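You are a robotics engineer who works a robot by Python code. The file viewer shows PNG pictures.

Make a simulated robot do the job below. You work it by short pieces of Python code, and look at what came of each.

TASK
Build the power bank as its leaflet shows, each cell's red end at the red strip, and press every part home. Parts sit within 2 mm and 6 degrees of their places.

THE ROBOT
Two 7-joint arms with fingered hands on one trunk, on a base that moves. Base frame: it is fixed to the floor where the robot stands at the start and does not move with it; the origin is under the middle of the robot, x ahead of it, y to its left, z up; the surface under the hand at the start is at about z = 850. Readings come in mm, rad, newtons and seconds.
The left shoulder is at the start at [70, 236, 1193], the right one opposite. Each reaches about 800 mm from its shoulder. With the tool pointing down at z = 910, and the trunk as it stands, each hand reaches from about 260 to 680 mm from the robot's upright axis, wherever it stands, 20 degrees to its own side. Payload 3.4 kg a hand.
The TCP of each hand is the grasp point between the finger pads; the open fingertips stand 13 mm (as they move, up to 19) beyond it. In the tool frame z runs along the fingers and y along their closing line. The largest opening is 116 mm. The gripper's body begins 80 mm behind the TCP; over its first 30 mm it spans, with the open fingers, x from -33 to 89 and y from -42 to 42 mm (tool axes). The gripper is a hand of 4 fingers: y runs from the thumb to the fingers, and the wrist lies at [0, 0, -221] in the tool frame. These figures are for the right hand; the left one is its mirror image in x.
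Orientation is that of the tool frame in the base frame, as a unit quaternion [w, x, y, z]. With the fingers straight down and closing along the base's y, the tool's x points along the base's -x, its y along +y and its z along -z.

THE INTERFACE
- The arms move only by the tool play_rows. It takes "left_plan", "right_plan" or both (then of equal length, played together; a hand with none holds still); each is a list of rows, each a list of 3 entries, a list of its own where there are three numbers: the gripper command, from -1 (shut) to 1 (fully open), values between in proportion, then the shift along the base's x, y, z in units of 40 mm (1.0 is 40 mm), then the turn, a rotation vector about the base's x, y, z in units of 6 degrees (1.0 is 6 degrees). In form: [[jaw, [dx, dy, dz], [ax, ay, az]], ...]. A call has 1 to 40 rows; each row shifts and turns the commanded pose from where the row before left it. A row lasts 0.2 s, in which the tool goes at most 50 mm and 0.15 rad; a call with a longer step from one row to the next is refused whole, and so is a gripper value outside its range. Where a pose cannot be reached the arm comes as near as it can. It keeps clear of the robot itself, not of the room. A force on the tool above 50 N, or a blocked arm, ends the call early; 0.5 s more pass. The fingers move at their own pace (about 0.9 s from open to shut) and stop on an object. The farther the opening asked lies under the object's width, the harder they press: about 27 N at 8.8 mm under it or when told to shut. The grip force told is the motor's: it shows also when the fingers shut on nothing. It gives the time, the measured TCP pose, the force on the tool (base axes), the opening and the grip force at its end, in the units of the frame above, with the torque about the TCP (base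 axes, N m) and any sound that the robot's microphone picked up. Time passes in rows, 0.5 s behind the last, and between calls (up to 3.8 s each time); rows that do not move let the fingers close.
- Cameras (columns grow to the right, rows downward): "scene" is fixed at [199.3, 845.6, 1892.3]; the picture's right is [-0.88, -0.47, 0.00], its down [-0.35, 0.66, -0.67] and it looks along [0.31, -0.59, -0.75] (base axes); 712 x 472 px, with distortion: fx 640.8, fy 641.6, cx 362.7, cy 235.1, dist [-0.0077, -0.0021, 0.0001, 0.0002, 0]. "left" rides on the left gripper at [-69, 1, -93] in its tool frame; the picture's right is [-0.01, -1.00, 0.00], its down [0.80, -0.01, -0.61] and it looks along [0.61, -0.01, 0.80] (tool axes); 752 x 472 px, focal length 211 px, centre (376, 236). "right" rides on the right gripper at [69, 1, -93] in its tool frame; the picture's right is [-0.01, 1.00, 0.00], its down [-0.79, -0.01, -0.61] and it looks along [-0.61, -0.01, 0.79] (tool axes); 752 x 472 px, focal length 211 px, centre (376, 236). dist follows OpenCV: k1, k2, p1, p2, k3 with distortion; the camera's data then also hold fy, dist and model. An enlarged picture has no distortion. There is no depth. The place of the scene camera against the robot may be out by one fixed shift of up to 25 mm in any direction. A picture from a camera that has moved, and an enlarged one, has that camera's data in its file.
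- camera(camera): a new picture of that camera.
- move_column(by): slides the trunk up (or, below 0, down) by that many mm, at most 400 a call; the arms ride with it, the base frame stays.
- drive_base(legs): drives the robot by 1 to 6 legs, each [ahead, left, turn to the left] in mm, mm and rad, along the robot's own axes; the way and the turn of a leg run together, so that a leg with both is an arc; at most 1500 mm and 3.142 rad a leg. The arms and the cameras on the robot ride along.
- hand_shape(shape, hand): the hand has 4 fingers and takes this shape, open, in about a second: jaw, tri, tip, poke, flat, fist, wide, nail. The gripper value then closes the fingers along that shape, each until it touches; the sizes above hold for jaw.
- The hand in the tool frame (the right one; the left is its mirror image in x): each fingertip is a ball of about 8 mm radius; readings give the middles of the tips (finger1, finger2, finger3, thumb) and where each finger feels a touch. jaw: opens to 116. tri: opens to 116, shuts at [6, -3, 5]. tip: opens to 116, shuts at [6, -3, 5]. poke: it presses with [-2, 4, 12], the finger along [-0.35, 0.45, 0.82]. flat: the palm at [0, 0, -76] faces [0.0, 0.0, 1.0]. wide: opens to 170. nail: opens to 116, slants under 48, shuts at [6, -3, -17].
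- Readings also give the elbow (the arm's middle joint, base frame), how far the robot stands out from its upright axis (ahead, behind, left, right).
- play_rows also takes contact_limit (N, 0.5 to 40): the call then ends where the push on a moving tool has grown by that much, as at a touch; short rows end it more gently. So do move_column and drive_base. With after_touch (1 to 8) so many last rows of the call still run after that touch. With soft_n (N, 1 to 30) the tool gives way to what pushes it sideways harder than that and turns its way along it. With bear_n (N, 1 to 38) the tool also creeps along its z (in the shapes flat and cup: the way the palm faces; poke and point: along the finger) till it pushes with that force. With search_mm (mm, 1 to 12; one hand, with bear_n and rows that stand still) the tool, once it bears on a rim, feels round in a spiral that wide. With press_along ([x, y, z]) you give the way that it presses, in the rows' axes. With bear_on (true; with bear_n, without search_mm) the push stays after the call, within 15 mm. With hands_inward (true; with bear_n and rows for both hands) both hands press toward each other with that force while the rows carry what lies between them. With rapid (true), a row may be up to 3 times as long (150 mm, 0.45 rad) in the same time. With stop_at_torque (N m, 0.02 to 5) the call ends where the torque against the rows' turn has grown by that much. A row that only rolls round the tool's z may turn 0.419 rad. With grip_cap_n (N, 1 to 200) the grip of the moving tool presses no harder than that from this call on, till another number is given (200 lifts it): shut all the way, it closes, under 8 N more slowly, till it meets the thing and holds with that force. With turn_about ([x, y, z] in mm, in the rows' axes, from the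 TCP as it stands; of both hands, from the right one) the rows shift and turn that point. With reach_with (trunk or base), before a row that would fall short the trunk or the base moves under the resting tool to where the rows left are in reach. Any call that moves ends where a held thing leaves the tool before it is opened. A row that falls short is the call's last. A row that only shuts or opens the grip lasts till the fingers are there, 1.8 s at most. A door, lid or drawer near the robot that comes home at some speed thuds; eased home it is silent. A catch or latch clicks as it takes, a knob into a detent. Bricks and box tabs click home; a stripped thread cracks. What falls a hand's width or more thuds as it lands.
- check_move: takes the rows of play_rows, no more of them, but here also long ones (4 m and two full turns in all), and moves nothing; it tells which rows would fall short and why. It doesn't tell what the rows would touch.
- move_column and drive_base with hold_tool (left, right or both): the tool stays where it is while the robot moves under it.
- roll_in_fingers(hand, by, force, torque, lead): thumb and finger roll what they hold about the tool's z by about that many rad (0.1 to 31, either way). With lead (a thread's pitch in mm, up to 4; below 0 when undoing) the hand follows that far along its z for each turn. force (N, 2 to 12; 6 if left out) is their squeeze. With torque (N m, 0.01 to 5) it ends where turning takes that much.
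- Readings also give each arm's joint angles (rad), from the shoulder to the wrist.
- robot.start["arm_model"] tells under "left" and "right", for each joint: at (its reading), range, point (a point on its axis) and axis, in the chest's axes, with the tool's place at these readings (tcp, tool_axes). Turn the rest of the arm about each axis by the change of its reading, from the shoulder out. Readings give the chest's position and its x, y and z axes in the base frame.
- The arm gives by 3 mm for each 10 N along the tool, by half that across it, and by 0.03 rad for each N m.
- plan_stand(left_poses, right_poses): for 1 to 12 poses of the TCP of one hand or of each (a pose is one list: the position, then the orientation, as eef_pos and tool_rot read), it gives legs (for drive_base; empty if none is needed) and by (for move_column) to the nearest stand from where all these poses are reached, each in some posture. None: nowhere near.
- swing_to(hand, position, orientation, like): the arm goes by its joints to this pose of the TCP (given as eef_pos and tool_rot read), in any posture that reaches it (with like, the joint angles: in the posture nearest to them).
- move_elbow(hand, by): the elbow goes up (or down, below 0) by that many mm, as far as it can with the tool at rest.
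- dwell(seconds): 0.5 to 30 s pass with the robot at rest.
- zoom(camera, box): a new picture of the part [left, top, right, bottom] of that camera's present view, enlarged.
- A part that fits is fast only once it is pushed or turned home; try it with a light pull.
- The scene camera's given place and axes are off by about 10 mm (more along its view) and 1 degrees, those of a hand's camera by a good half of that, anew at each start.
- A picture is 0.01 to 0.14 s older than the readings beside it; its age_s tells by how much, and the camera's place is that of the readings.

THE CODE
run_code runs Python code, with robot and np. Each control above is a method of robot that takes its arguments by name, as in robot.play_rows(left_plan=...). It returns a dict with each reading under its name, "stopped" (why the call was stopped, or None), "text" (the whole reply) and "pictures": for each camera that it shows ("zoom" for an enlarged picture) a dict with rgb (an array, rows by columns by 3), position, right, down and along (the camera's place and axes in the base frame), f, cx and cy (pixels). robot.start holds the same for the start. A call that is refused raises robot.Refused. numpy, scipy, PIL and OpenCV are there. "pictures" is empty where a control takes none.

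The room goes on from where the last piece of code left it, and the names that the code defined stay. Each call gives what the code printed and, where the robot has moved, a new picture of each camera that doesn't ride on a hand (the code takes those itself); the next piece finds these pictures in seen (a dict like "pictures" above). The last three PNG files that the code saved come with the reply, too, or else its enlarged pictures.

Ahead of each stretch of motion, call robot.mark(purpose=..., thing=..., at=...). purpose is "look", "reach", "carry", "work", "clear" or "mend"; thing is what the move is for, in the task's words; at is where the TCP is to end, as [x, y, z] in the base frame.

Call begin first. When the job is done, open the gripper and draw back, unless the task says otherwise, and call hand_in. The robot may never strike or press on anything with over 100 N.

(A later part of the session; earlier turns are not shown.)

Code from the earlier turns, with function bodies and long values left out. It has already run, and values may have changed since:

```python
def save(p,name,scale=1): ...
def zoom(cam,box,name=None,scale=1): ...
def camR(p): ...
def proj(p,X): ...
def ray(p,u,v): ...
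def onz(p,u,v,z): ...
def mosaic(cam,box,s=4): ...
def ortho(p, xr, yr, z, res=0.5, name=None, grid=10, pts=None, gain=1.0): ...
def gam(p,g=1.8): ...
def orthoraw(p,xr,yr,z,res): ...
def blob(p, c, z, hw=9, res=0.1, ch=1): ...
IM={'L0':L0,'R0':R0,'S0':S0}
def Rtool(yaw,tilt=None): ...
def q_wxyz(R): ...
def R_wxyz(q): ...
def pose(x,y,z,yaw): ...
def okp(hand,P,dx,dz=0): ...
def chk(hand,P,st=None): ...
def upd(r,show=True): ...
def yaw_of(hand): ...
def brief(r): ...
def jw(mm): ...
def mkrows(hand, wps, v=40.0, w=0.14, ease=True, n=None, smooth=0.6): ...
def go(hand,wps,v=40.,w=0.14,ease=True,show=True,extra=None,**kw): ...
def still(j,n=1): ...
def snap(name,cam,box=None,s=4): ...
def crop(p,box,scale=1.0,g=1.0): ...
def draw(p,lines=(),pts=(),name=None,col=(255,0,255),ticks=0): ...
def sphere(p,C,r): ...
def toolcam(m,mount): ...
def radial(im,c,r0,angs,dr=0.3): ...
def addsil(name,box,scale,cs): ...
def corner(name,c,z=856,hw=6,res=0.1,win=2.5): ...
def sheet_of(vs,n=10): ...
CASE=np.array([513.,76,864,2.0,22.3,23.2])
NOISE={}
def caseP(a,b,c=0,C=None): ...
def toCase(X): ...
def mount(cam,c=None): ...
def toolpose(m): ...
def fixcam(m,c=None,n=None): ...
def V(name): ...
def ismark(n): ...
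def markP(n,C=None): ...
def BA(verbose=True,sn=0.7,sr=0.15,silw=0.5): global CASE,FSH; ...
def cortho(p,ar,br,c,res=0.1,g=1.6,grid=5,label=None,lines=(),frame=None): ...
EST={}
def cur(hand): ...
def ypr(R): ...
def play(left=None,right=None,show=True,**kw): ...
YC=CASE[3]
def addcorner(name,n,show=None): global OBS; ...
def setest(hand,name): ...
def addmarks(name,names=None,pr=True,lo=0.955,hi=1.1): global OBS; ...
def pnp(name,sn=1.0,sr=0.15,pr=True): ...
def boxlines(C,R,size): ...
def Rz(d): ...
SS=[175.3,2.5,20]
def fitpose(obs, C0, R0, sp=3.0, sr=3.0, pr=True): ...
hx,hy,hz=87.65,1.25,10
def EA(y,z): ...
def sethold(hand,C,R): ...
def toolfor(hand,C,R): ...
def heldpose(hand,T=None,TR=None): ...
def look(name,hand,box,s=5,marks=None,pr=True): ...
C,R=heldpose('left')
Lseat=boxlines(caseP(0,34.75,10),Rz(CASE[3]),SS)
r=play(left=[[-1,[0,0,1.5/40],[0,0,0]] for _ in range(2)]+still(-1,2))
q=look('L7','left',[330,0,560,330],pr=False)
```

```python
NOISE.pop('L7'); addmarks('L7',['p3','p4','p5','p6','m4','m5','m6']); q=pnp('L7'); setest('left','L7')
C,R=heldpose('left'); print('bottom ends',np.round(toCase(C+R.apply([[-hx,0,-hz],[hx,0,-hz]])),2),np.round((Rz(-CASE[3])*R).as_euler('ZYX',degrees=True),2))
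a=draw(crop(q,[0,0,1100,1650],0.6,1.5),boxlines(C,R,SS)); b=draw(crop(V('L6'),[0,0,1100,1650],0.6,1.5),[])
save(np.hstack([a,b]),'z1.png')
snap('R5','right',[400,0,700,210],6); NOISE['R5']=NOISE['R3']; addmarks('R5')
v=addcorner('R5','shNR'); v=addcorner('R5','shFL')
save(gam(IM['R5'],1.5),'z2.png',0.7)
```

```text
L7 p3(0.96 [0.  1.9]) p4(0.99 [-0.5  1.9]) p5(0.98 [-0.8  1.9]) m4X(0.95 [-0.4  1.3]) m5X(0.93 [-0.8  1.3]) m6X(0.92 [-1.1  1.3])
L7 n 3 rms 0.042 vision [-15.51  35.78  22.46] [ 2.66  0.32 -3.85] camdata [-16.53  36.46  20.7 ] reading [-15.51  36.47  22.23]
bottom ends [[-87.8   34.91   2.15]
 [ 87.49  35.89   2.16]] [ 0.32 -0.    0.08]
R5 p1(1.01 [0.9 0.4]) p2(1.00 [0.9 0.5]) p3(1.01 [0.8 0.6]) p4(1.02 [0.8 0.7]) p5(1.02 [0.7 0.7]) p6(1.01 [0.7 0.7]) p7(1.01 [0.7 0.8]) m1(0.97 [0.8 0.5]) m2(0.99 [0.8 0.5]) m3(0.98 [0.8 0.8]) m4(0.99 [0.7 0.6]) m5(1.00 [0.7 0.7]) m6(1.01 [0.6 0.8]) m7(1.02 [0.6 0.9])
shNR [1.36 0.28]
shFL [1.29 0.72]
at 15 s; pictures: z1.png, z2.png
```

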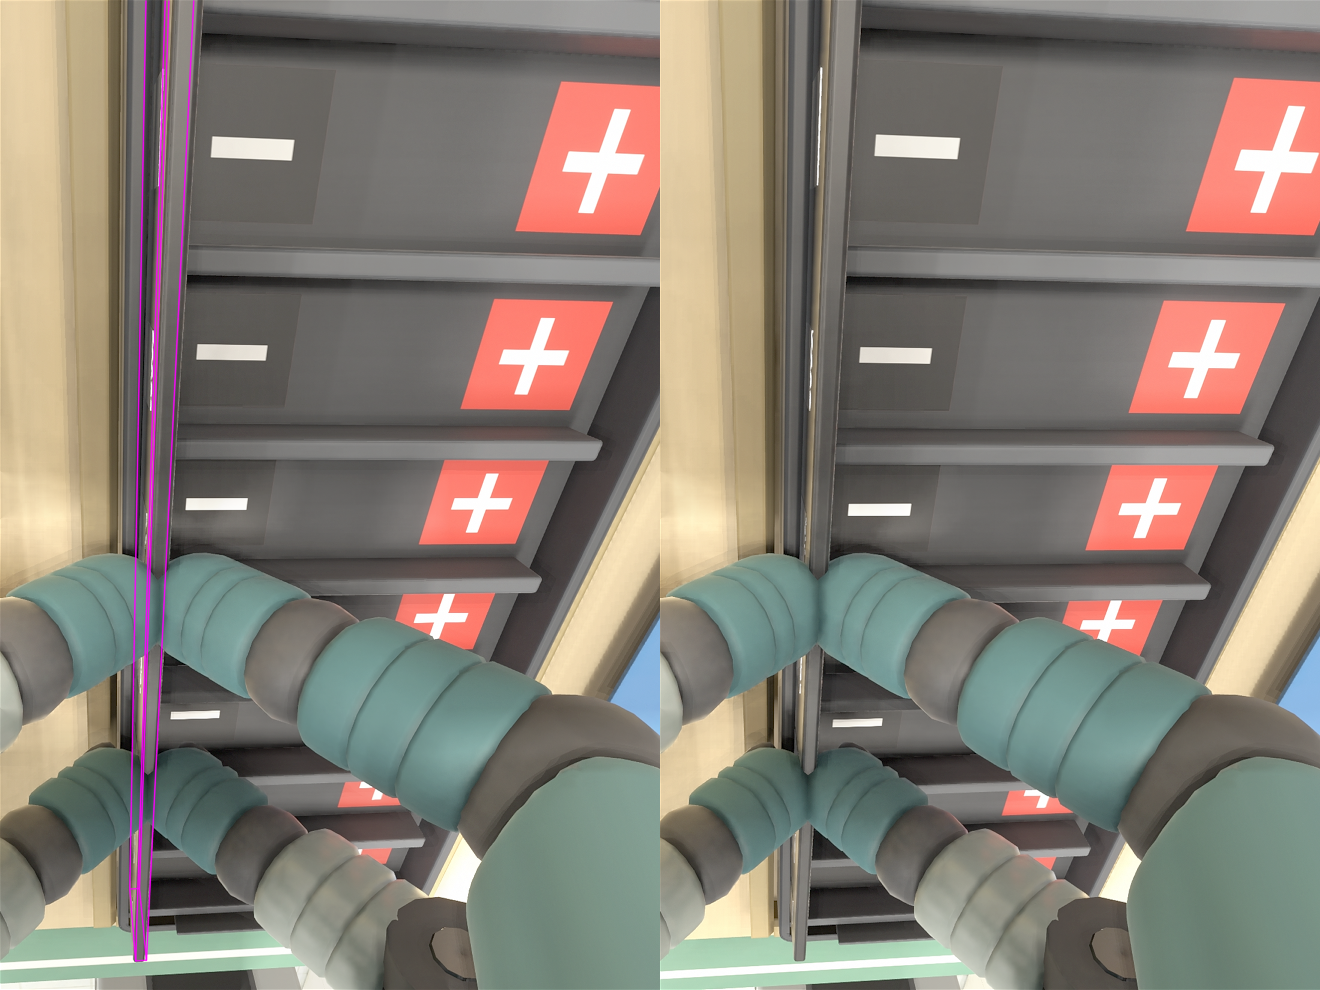

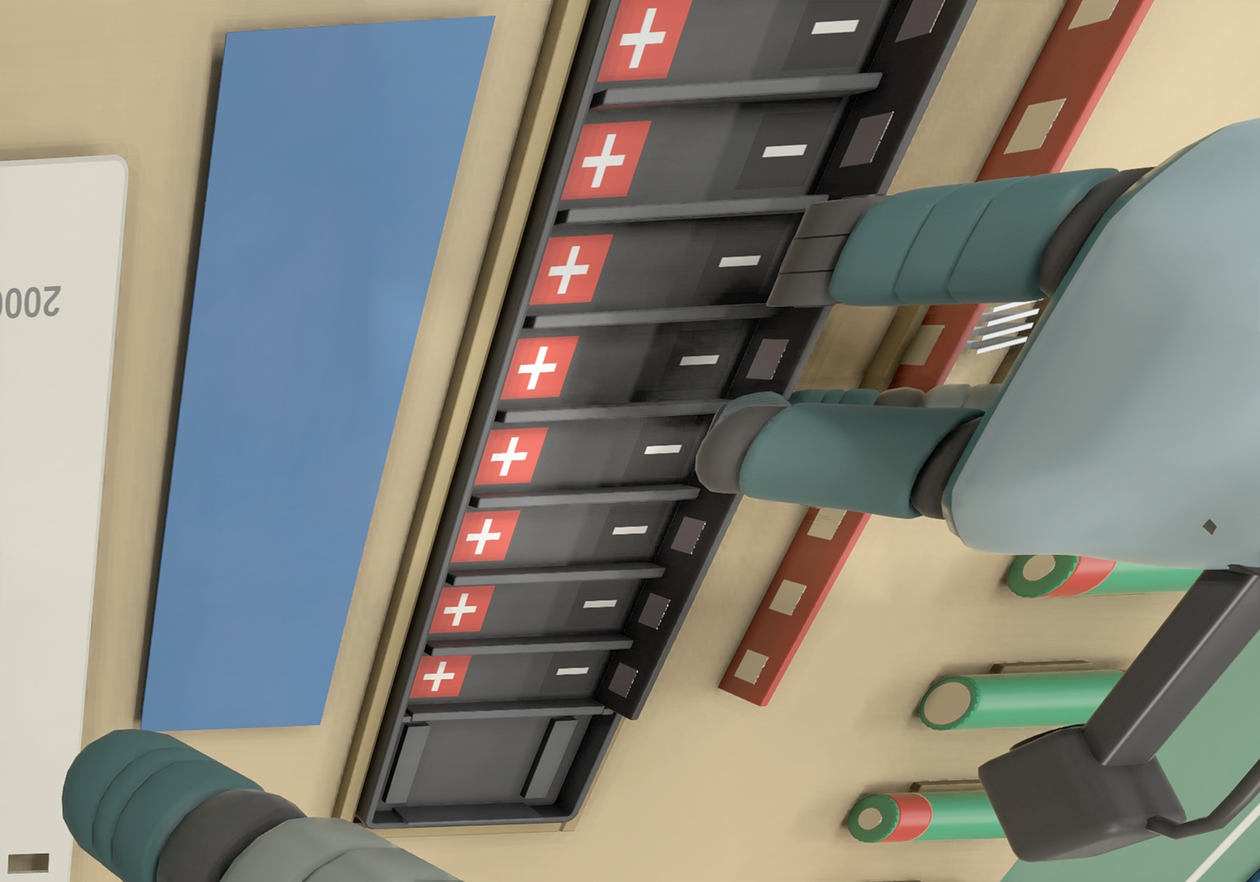

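```python
robot.mark(purpose='mend',thing='black strip',at=caseP(-15.5,35.6,19.5).tolist())
def zrows(j,dz,n): return [[float(j),[0,0,dz/40/n],[0,0,0]] for _ in range(n)]
r=play(left=zrows(-1,9.6,3))
r=play(left=zrows(-1,-13.5,5)+still(-1,2),contact_limit=5)
q=look('L8','left',[330,0,560,330],marks=['p3','p4','p5','m4','m5'],pr=False)
```

```text
t=16.0 stopped=None
  left pos [495.5, 116.4, 894.2] ypr [ 2.75  0.21 -3.78] F [-0.3, -0.2, 1.0] M [-0.02, -0.02, 0.01] open 10.5 grip 27.0 elbow [302.8, 367.2, 1126.1]
  * left_touch : [[-18.1, 0.4, 1.1], [18.4, 1.2, 2.3], [18.3, -1.7, 0.6], [-18.3, -2.1, 0.6]]
  * left joints allow a turn about the tool's z of : [2.443, -3.84]
  est left [495.4 114.7 893.5] case [-15.5  35.8  32.1] reading in case [-15.4  37.5  32.7]
t=17.5 stopped=None
  left pos [495.8, 115.1, 880.8] ypr [ 2.75  0.21 -3.78] F [-1.4, 0.8, 2.4] M [0.03, -0.04, 0.03] open 10.5 grip 26.8 elbow [299.3, 365.3, 1121.3]
  * left_mean force : [-0.32, 0.62, 1.61]
  * left_touch : [[-17.9, 0.4, 0.6], [19.1, 1.5, 2.1], [17.6, -1.2, 0.5], [-19.5, -2.0, 1.2]]
  * right_mean force : [0.59, -0.14, 0.0]
  * left joints allow a turn about the tool's z of : [2.443, -3.84]
  * heard : snap
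  est left [495.4 114.7 880. ] case [-15.5  35.8  18.6] reading in case [-15.1  36.2  19.3]
L8 n 4 rms 0.029 vision [-15.39  35.34  19.93] [ 2.72  0.29 -3.83] camdata [-16.1   34.89  20.24] reading [-15.12  36.15  19.33]
at 18 s; pictures: scene, 454_zoom.png, 455_zoom.png, 456_zoom.png
```

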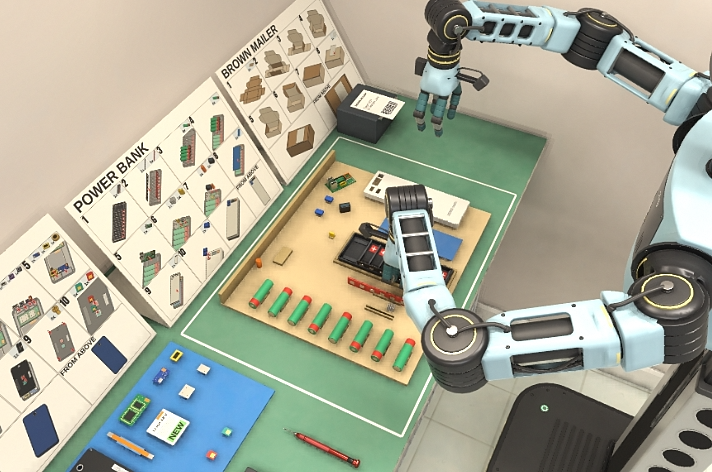

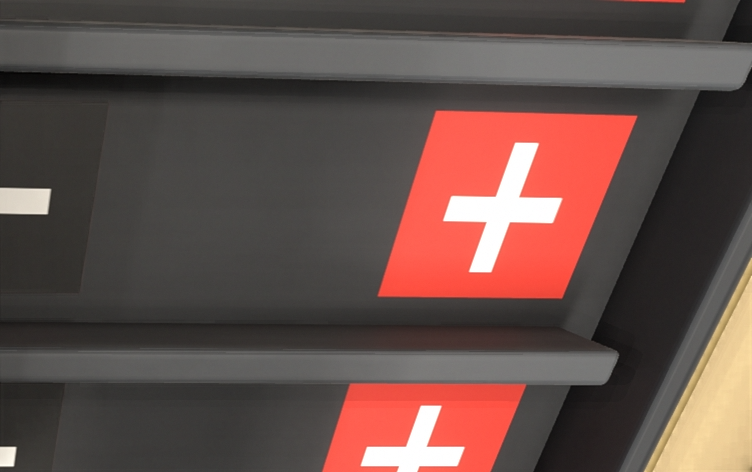

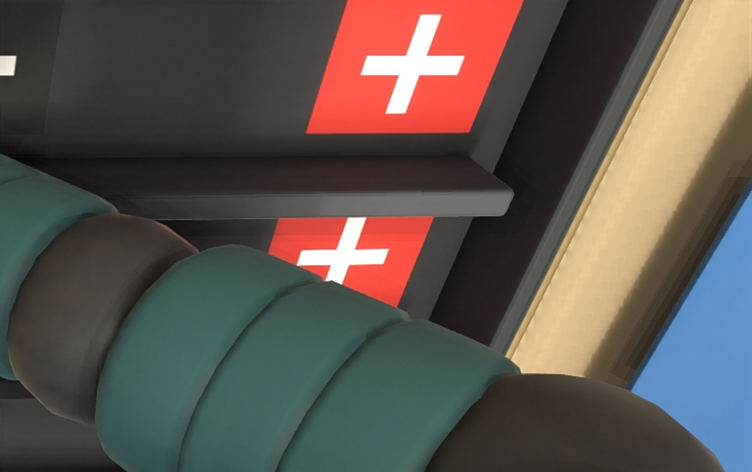

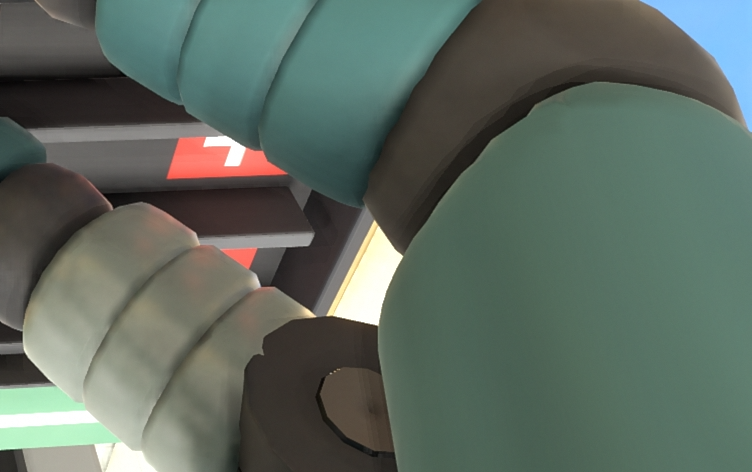

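```python
robot.mark(purpose='work',thing='black strip',at=caseP(-15.5,35.4,19.3).tolist())
r=play(left=zrows(-1,-4.5,2)+still(-1,1)+zrows(-1,4.5,2))
robot.mark(purpose='clear',thing='black strip',at=caseP(-15.5,35.4,36).tolist())
r=play(left=still(jw(12),1))
EST['left']=(caseP(-15.4,35.4,18.8),EST['left'][1])
G=caseP(-17.5,79.9,18.0)
robot.mark(purpose='reach',thing='red strip',at=G.tolist())
p0=cur('left')[0]
go('left',[(p0+[0,0,22],None,jw(16)),(G+[0,0,22],YC,None),(G,YC,None)],v=16,extra=still(jw(16)))
q=look('L9','left',[250,0,752,330],4,marks=['p2','p3','p4','p5','p6'])
save(gam(IM['L9'],1.3),'l.png',0.65)
save(np.hstack([cortho(q,[-100,60],[62,98],17.2,0.2,label='c=17.2'),cortho(q,[-100,60],[20,50],20,0.2,label='c=20')]),'z1.png',1.3)
```

```text
t=18.9 stopped=None
  left pos [496.1, 115.0, 880.3] ypr [ 2.75  0.21 -3.78] F [-1.4, 0.2, 3.6] M [0.02, -0.01, 0.02] open 10.5 grip 27.4 elbow [300.4, 364.7, 1119.5]
  * left_touch : [[-17.1, 0.1, 1.3], [19.1, 1.3, 1.8], [18.2, -2.2, 1.4], [-18.8, -1.8, 1.2]]
  * left joints allow a turn about the tool's z of : [2.443, -3.84]
  est left [495.6 114.3 881.4] case [-15.4  35.3  19.9] reading in case [-14.8  36.   18.8]
t=19.9 stopped=None
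  left pos [497.1, 115.9, 882.0] ypr [ 2.75  0.21 -3.78] F [-0.3, 0.3, 1.8] M [0.0, -0.01, 0.0] open 12.5 grip 0.2 elbow [300.3, 364.3, 1122.1]
  * left_mean force : [-0.23, 0.49, 0.1]
  * left_touch : [[-17.0, 1.0, 2.1], [19.6, 0.7, 2.9], [17.9, -2.1, 1.7], [-19.7, -1.8, 2.1]]
  * right_mean force : [-0.21, -0.02, 0.0]
  * left joints allow a turn about the tool's z of : [2.443, -3.665]
  est left [495.6 114.3 881.4] case [-15.4  35.3  19.9] reading in case [-13.8  36.9  20.5]
t=21.8 stopped=None
  left pos [492.4, 159.8, 879.1] ypr [ 1.6   0.12 -0.57] F [-0.9, -0.5, 0.0] M [0.02, 0.0, 0.05] open 15.1 grip 0.0 elbow [290.0, 388.6, 1127.4]
  * left joints allow a turn about the tool's z of : [2.269, -3.665]
  est left [492.  158.7 879.5] case [-17.5  79.9  18. ] reading in case [-17.   80.9  17.6]
L9 p2X(0.08 [ 0.2 -3. ]) p3(1.04 [-0.5  1.2]) p4(1.03 [-0.5  1.2]) p5(1.02 [-0.6  1.2]) p6(1.01 [-0.6  1.2])
L9 n 4 rms 0.012 vision [-16.7   79.66  18.07] [ 1.43  0.27 -0.52] camdata [-17.22  80.61  17.88] reading [-17.02  80.94  17.63]
at 22 s; pictures: scene, l.png, z1.png
```

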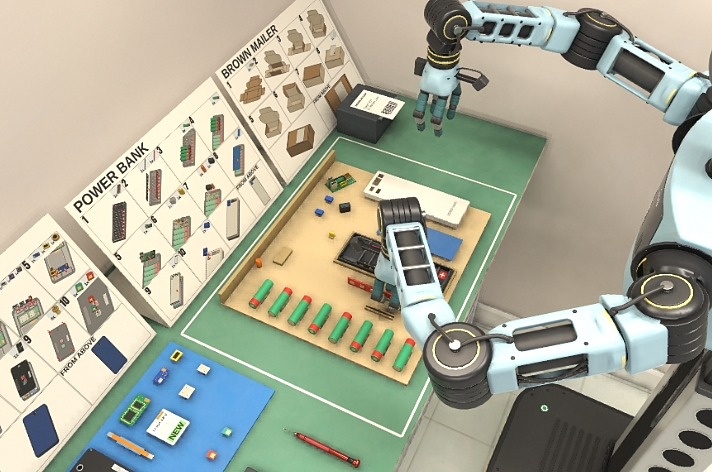

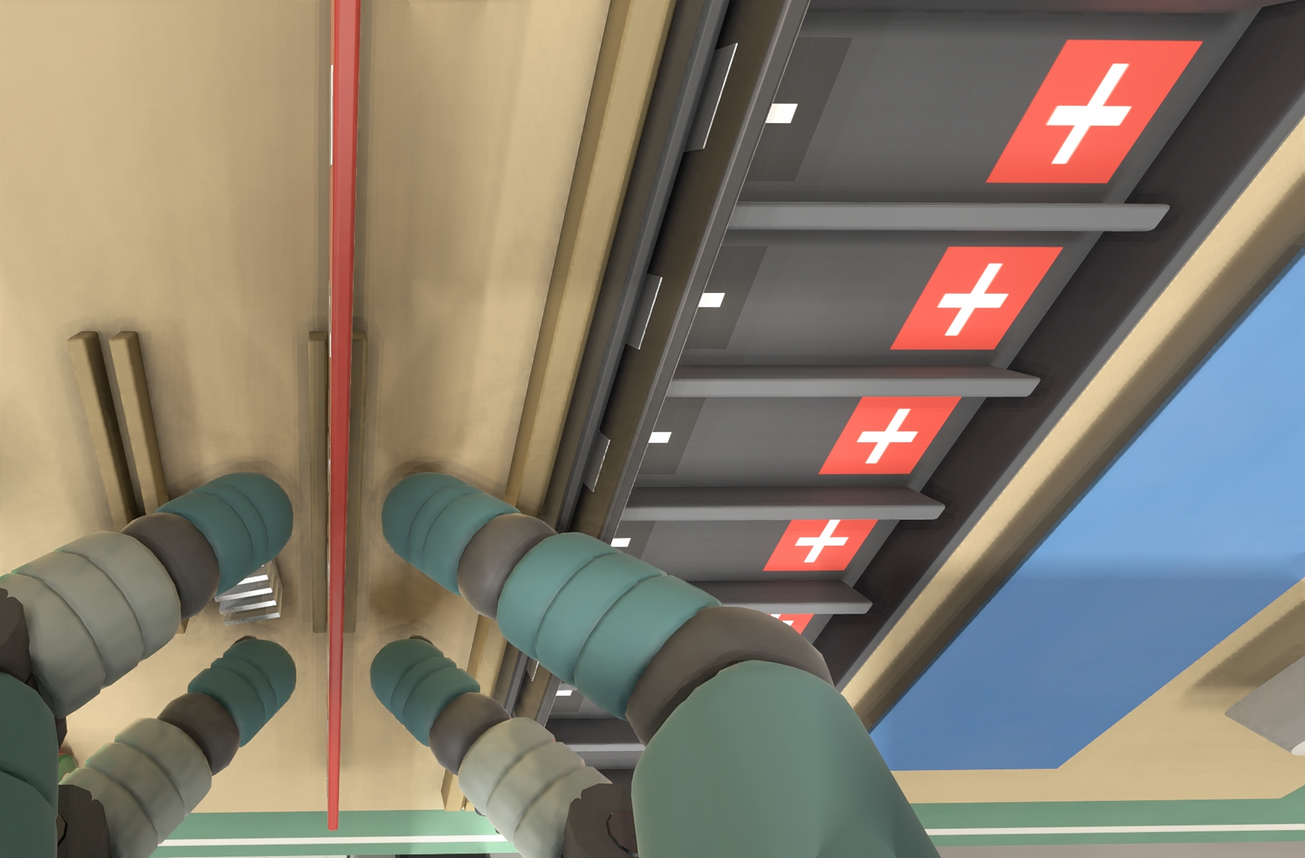

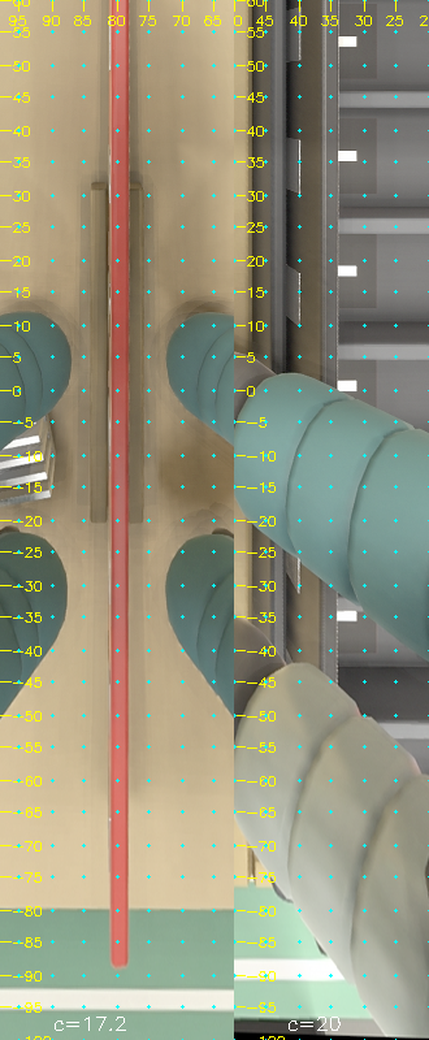

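```python
go('left',[(caseP(-16.7,79.6,17.6),YC,jw(9))],v=2,extra=still(-1,1))
G=cur('left')[0]; H=caseP(-15.2,-34.75,34)
robot.mark(purpose='carry',thing='red strip',at=caseP(-15.2,-34.75,20).tolist())
go('left',[(G+[0,0,34],None,None),(H+[0,0,18],YC,None),(H,YC,None)],v=22,extra=still(-1,1))
q=look('L10','left',[150,0,450,330],5)
save(gam(IM['L10'],1.4),'l.png',0.6)
snap('R6','right',[420,0,660,210],6); addmarks('R6'); pnp('R6')
Ls=boxlines(caseP(0,-34.75,23.5),Rz(CASE[3]),SS)
QR=crop(V('R6'),[300,700,750,1150],2.3,1.6); draw(QR,Ls,name='z2.png',ticks=50)
Q1=crop(q,[1030,0,1270,300],2,1.5); Q2=crop(q,[1030,620,1270,920],2,1.5); Q3=crop(q,[1070,1420,1230,1620],3,1.5)
save(np.hstack([draw(x,ticks=50) for x in (Q1,Q2,Q3)]),'z1.png')
```

```text
t=23.1 stopped=None
  left pos [492.7, 158.2, 879.1] ypr [ 2.06 -0.    0.11] F [0.1, -1.8, 0.1] M [0.01, 0.01, -0.05] open 0.6 grip 26.6 elbow [288.3, 386.9, 1126.8]
  * left_touch : [[-18.1, 2.0, 3.4], [18.9, 1.9, 4.6], [18.5, -0.5, 3.5], [-19.5, -0.2, 3.4]]
  * left joints allow a turn about the tool's z of : [2.443, -3.665]
  est left [492.8 158.5 879.1] case [-16.7  79.6  17.6] reading in case [-16.8  79.3  17.6]
t=26.0 stopped=None
  left pos [498.0, 44.8, 895.8] ypr [2.18 0.11 0.23] F [0.2, 0.1, -0.4] M [0.02, 0.03, 0.0] open 0.6 grip 27.0 elbow [328.7, 298.7, 1125.8]
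  * left_touch : [[-19.0, 3.1, 2.6], [19.3, 1.6, 3.9], [18.9, -1.1, 3.7], [-19.0, 0.0, 3.1]]
  * left joints allow a turn about the tool's z of : [2.443, -3.665]
  est left [498.1  44.2 895.5] case [-15.2 -34.8  34. ] reading in case [-15.3 -34.2  34.3]
L10 p1X(1.66 [2.  9.7]) p2X(0.61 [-0.5 -0.2]) p4(0.99 [0.  0.8]) p5(0.97 [-0.3  0.8]) p6(0.96 [-0.7  0.7]) m0X(0.81 [1.  0.3]) m3(0.96 [0.3 0.2]) m4(0.96 [0.  0.2]) m5X(0.95 [-0.3  0.2]) m6X(0.93 [-0.6  0.1])
L10 n 5 rms 0.026 vision [-16.29 -34.86  34.74] [2.02 0.08 0.22] camdata [-16.77 -33.93  33.14] reading [-15.28 -34.18  34.33]
R6 p1X(1.62 [-2.6  1.6]) p5X(0.13 [ 1.  -4.2]) p6X(0.15 [ 1. -4.]) p7X(0.16 [ 1.  -3.9]) m1X(0.31 [ 1.  -3.5]) m6(1.01 [ 0.9 -0.1]) m7(1.02 [ 0.9 -0.1])
R6 n 2 rms 0.011 vision [  34.48 -213.12  222.76] [-0.01  0.13 -0.04] camdata [  34.97 -213.23  222.8 ] reading [  33.58 -212.02  223.23]
at 26 s; pictures: scene, l.png, z2.png, z1.png
```

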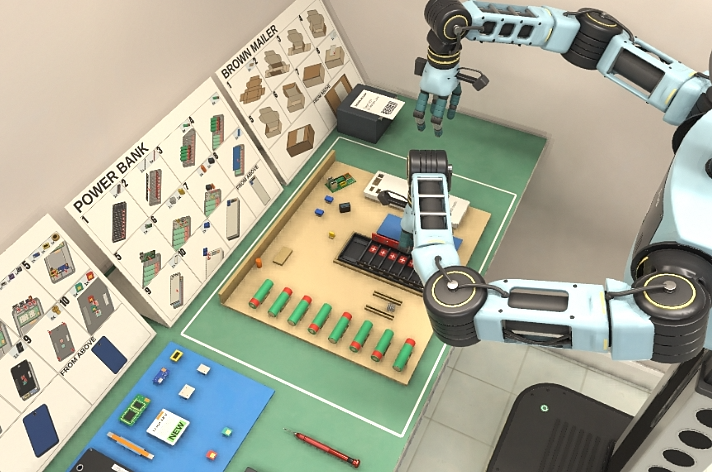

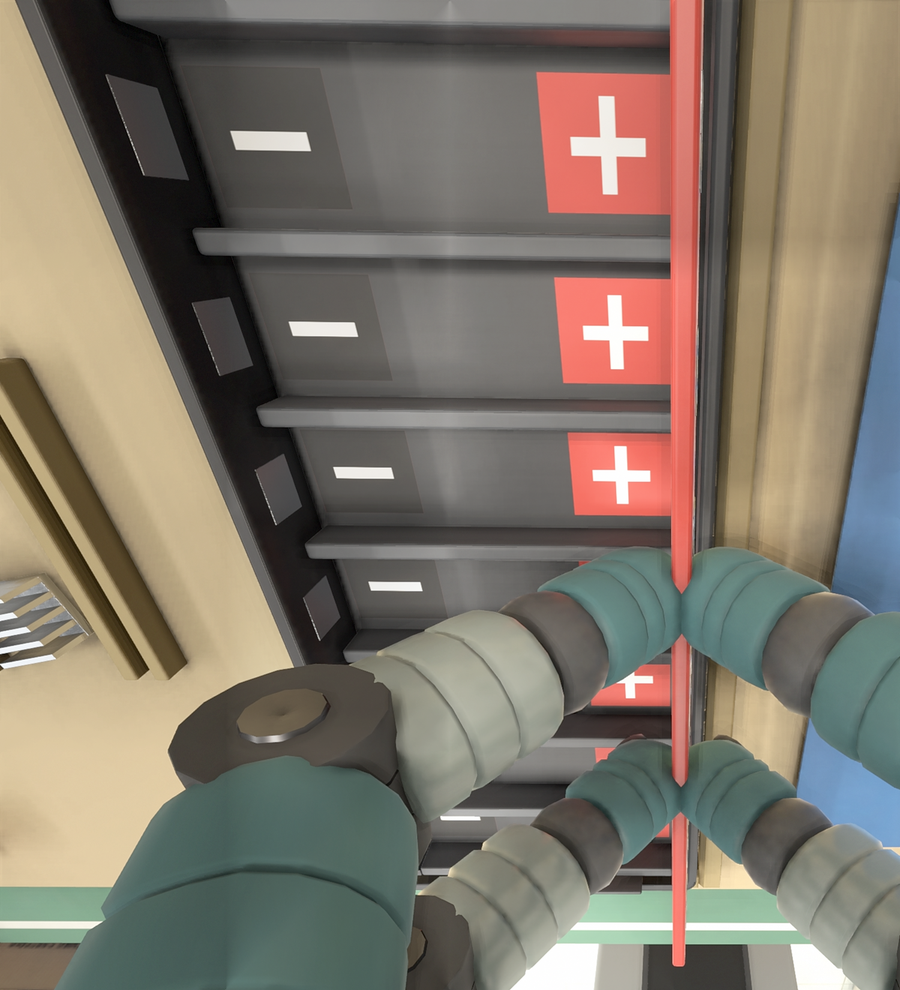

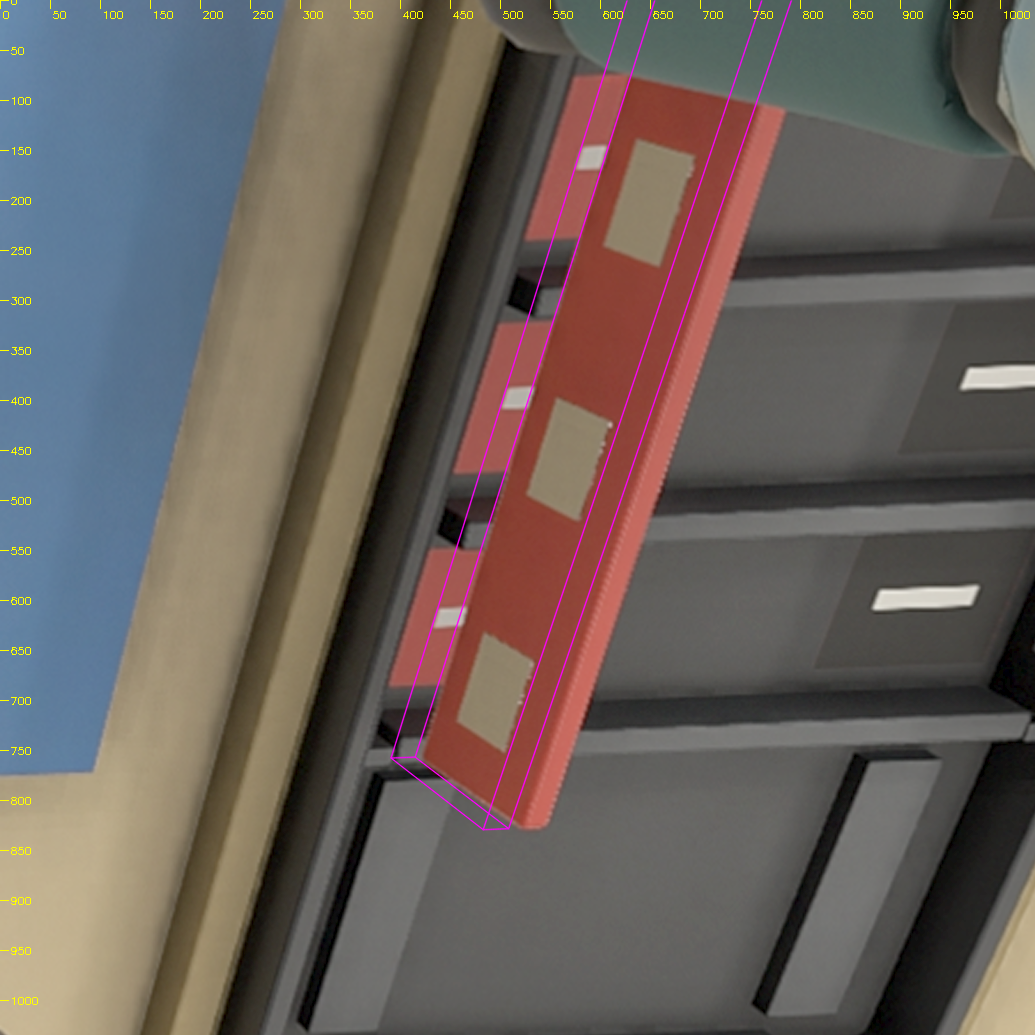

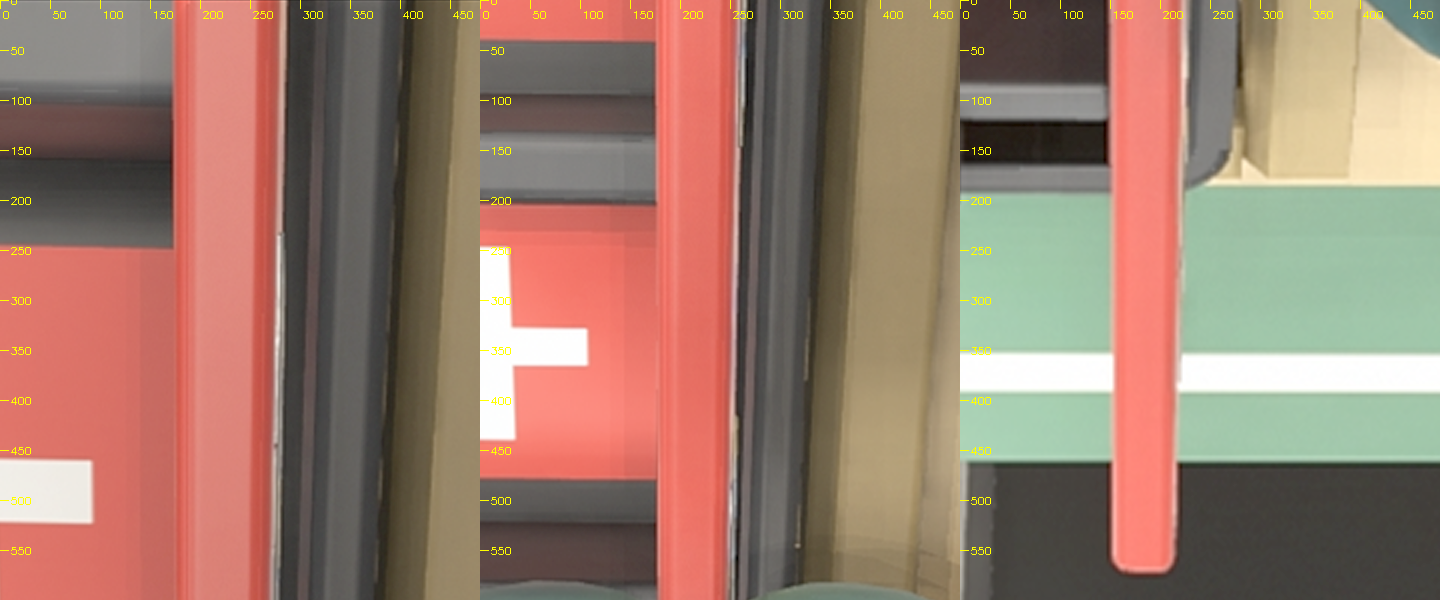

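```python
obs=[(QR,[hx,-hy,-hz],(420,760)),(QR,[hx,-hy,hz],(521,829)),(QR,[hx,hy,hz],(546,828)),(QR,EA(1,1),(787,110)),(QR,EA(-1,-1),(628,80)),
 (Q1,EA(-1,-1),(287,20)),(Q1,EA(1,1),(174,20)),(Q1,EA(-1,1),(279,20)),(Q2,EA(1,1),(178,580)),(Q2,EA(-1,1),(247,580)),
 (Q3,[-hx,hy,hz],(152,573)),(Q3,[-hx,-hy,hz],(214,573))]
Cs,Rs=fitpose(obs,caseP(0,-34.75,24.5),Rz(CASE[3]))
print('bottom ends',np.round(toCase(Cs+Rs.apply([[-hx,0,-hz],[hx,0,-hz]])),2))
print('strip top in tool',np.round(q['TR'].inv().apply(Cs+Rs.apply([0,0,hz])-q['T']),2))
save(np.hstack([cortho(q,[-100,60],[-50,50],8.7,0.2,label='c=8.7'),cortho(q,[-100,60],[20,50],20,0.2,label='c=20')]),'z1.png',1.3)
```

```text
pos(case) [ -0.96 -33.86  25.94] ypr(case) [ 0.52 -0.22 -2.05] sd [0.12 0.08 0.11 0.38 0.1  0.06]
 res [ 0.08  0.14 -0.02 -0.09 -0.06 -0.04  0.15 -0.1   0.2  -0.18  0.03 -0.18
  0.07 -0.16  0.04  0.19 -0.02]
bottom ends [[-88.56 -35.02  15.6 ]
 [ 86.73 -33.43  16.28]]
strip top in tool [-15.29   1.33  -1.2 ]
at 26 s; pictures: z1.png
```

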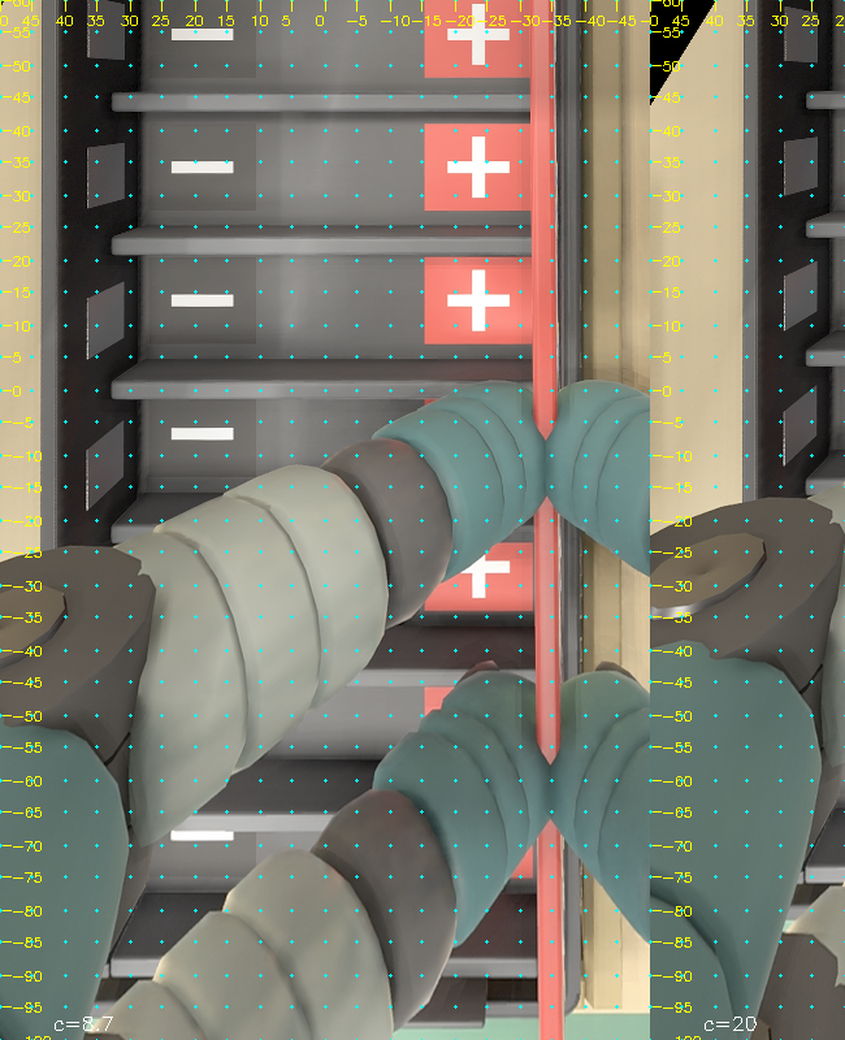

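```python
sethold('left',Cs,Rs)
T,TR=toolfor('left',caseP(0,-34.75,21.8),Rz(CASE[3]))
go('left',[(T,TR,None)],v=3,w=0.035,extra=still(-1,1))
q=look('L11','left',[150,0,450,330],5,marks=['p4','p5','p6','m3','m4','m5','m6'])
C,R=heldpose('left'); print('bottom ends',np.round(toCase(C+R.apply([[-hx,0,-hz],[hx,0,-hz]])),2),np.round((Rz(-CASE[3])*R).as_euler('ZYX',degrees=True),2))
draw(crop(q,[700,0,1400,1650],0.75,1.5),boxlines(C,R,SS),name='z1.png')
snap('R6','right',[420,0,660,210],6); addmarks('R6'); pnp('R6')
draw(crop(V('R6'),[300,700,750,1150],2.0,1.6),boxlines(C,R,SS),name='z2.png')
```

```text
t=26.9 stopped=None
  left pos [498.3, 44.5, 891.5] ypr [ 1.49 -0.03  2.06] F [-0.3, -1.6, -0.3] M [0.03, 0.04, -0.01] open 0.5 grip 27.6 elbow [331.4, 291.7, 1125.7]
  * left_touch : [[-19.6, 2.0, 2.9], [18.8, 2.6, 3.7], [19.4, -1.8, 4.1], [-17.8, -0.5, 3.1]]
  * left joints allow a turn about the tool's z of : [2.443, -3.665]
  est left [498.   43.1 892.1] case [-15.3 -35.9  30.6] reading in case [-15.  -34.5  30. ]
L11 p4(1.03 [0.3 0.2]) p5(1.00 [0.3 0.3]) p6(0.99 [0.3 0.3]) m3(1.00 [0.2 0.3]) m4(0.99 [0.2 0.4]) m5(0.97 [0.3 0.4]) m6(0.98 [0.3 0.4])
L11 n 7 rms 0.025 vision [-14.72 -36.23  29.96] [1.51 0.01 2.14] camdata [-14.38 -36.02  30.05] reading [-14.99 -34.49  30.03]
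bottom ends [[-86.96 -35.09  10.74]
 [ 88.33 -35.11  11.68]] [-0.01 -0.31 -0.13]
R6 p0X(1.25 [-2.1 -2.1]) p1X(1.41 [-1.4 -1.8]) m6(1.01 [0.1 0.1]) m7(1.02 [0.1 0.1])
R6 n 2 rms 0.009 vision [  34.47 -213.12  222.83] [-0.01  0.13 -0.04] camdata [  34.99 -213.23  222.91] reading [  33.58 -212.02  223.23]
at 27 s; pictures: scene, z1.png, z2.png
```

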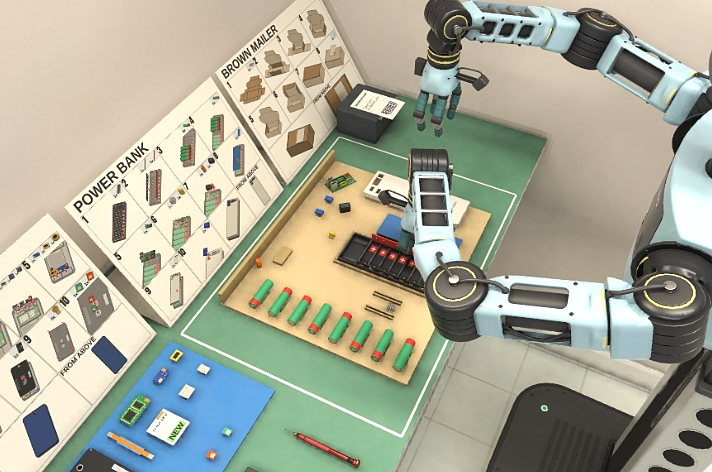

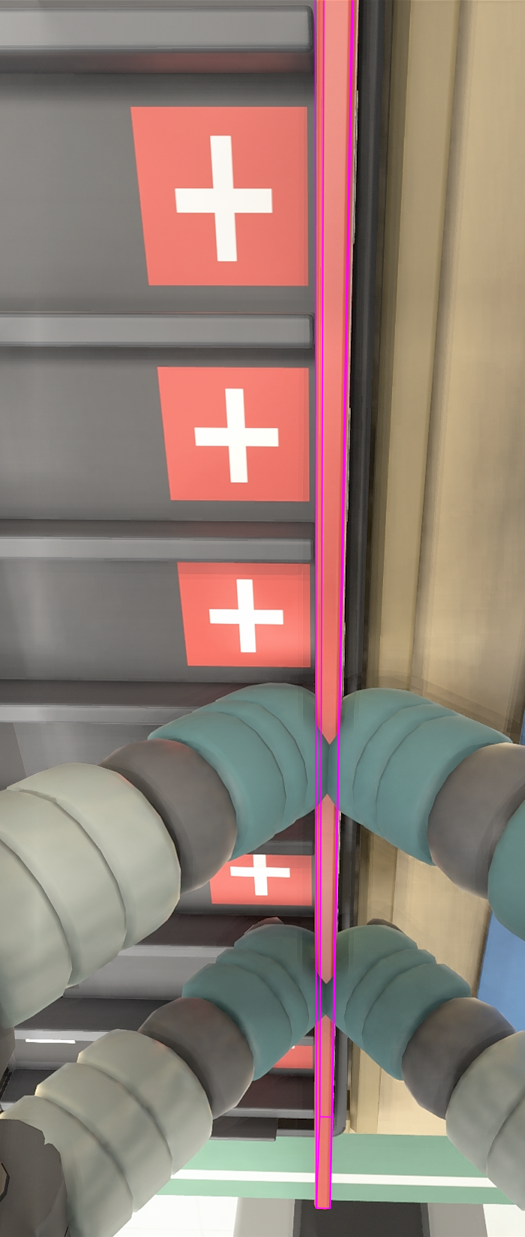

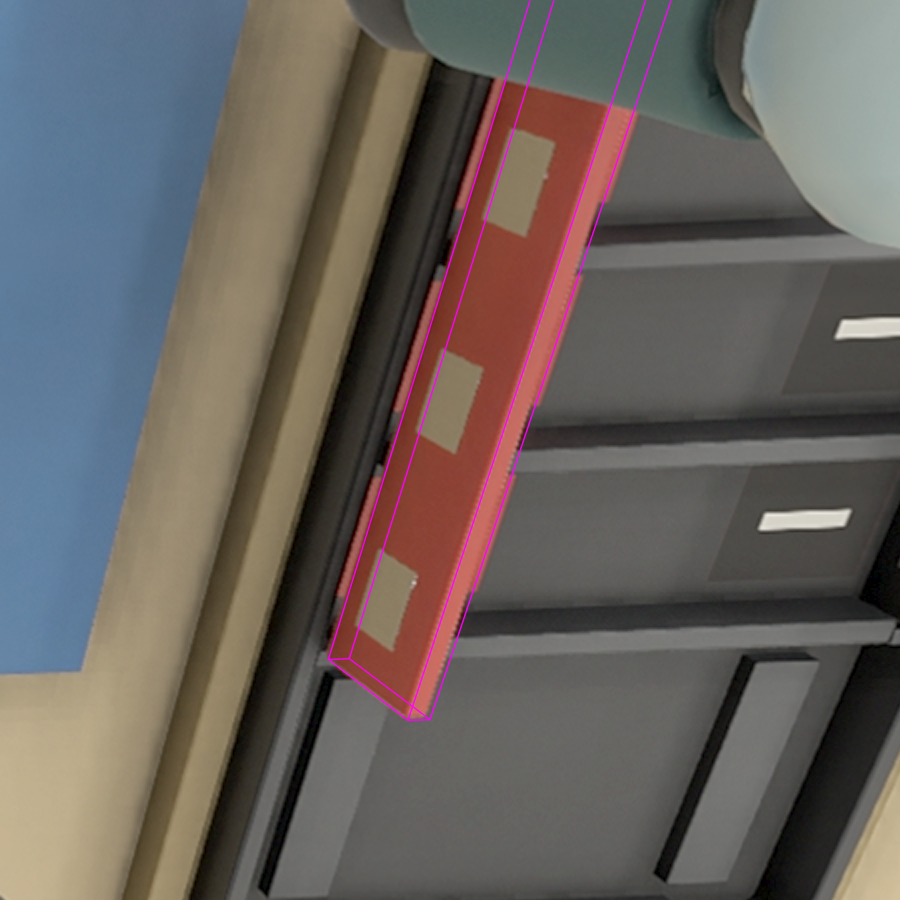

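```python
T1,TR=toolfor('left',caseP(0,-34.75,20.6),Rz(CASE[3]))
rows=mkrows('left',[(T1,TR,None)],v=1.5,ease=False)+zrows(-1,-12.5,5)+still(-1,2)
r=play(left=rows,contact_limit=5)
q=look('L12','left',[150,0,450,330],5,marks=['p4','p5','p6','m3','m4','m5','m6'],pr=False)
C,R=heldpose('left'); print('bottom ends',np.round(toCase(C+R.apply([[-hx,0,-hz],[hx,0,-hz]])),2),np.round((Rz(-CASE[3])*R).as_euler('ZYX',degrees=True),2))
draw(crop(q,[700,0,1400,1650],0.6,1.5),boxlines(caseP(0,-34.75,10),Rz(CASE[3]),SS),name='z1.png')
```

```text
t=28.4 stopped=stopped in row 5 (left hand): the force on the tool changed by as much as was asked; the commanded pose now lies on the row's line, as far along as the tool got
  left pos [499.1, 44.3, 889.3] ypr [1.39 0.54 2.53] F [0.8, -0.4, 2.2] M [-0.04, 0.08, 0.03] open 0.5 grip 26.8 elbow [331.7, 288.8, 1124.7]
  * left_touch : [[-20.1, 2.0, 2.4], [19.7, 2.1, 3.5], [18.8, 0.6, 3.4], [-18.9, 0.1, 3.5]]
  * left joints allow a turn about the tool's z of : [2.443, -3.84]
  * stopped in row 5 (left hand) : the force on the tool changed by as much as was asked; the commanded pose now lies on the row's line, as far along as the tool got
  est left [499.1  44.3 889.3] case [-14.2 -34.7  27.8] reading in case [-14.2 -34.7  27.8]
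L12 n 7 rms 0.024 vision [-14.99 -35.72  26.8 ] [1.5  0.52 2.54] camdata [-17.3  -34.58  26.61] reading [-14.2  -34.72  27.83]
bottom ends [[-87.4  -34.42   8.23]
 [ 87.9  -34.49   7.61]] [-0.02  0.2   0.28]
at 28 s; pictures: scene, z1.png
```

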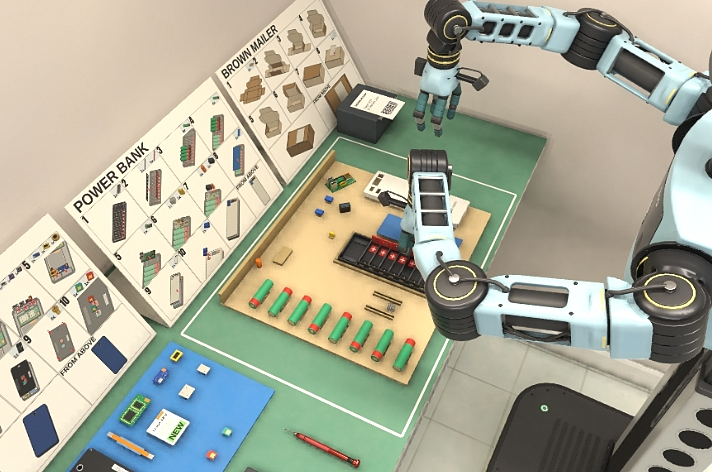

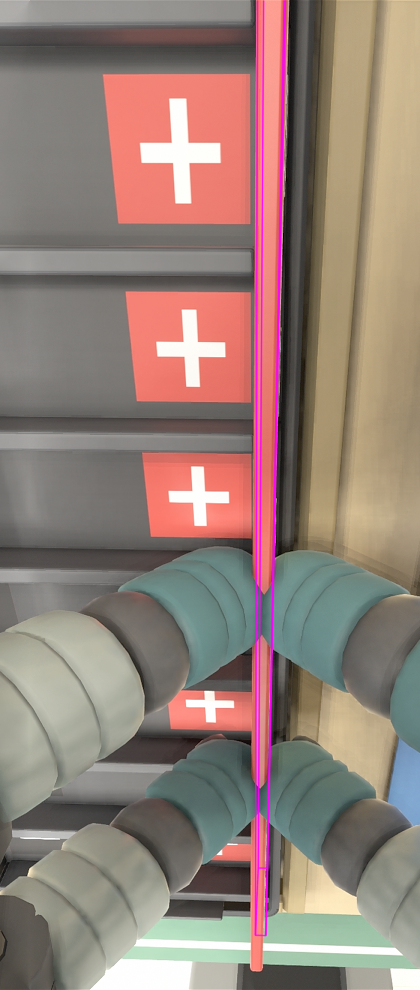

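```python
Q1=crop(q,[1030,0,1270,300],2,1.5); Q2=crop(q,[1030,620,1270,920],2,1.5); Q3=crop(q,[1030,1400,1230,1650],2.4,1.5)
save(np.hstack([draw(x,boxlines(C,R,SS),ticks=50) for x in (Q1,Q2,Q3)]),'z1.png')
snap('R6','right',[420,0,660,210],6); addmarks('R6'); pnp('R6')
draw(crop(V('R6'),[200,0,1200,1200],1.0,1.6),boxlines(C,R,SS),name='z2.png')
snap('S2','scene',[360,215,480,300],6); draw(crop(V('S2'),[0,0,720,510],1.8,1.6),[],name='z3.png')
```

```text
R6 p1X(1.23 [-2.1 -2.2]) m6(1.01 [-0.2 -0. ]) m7(1.02 [-0.2  0.1])
R6 n 2 rms 0.021 vision [  34.58 -213.23  222.76] [-0.07  0.18 -0.03] camdata [  35.05 -213.21  222.69] reading [  33.68 -212.02  223.13]
at 28 s; pictures: z1.png, z2.png, z3.png
```

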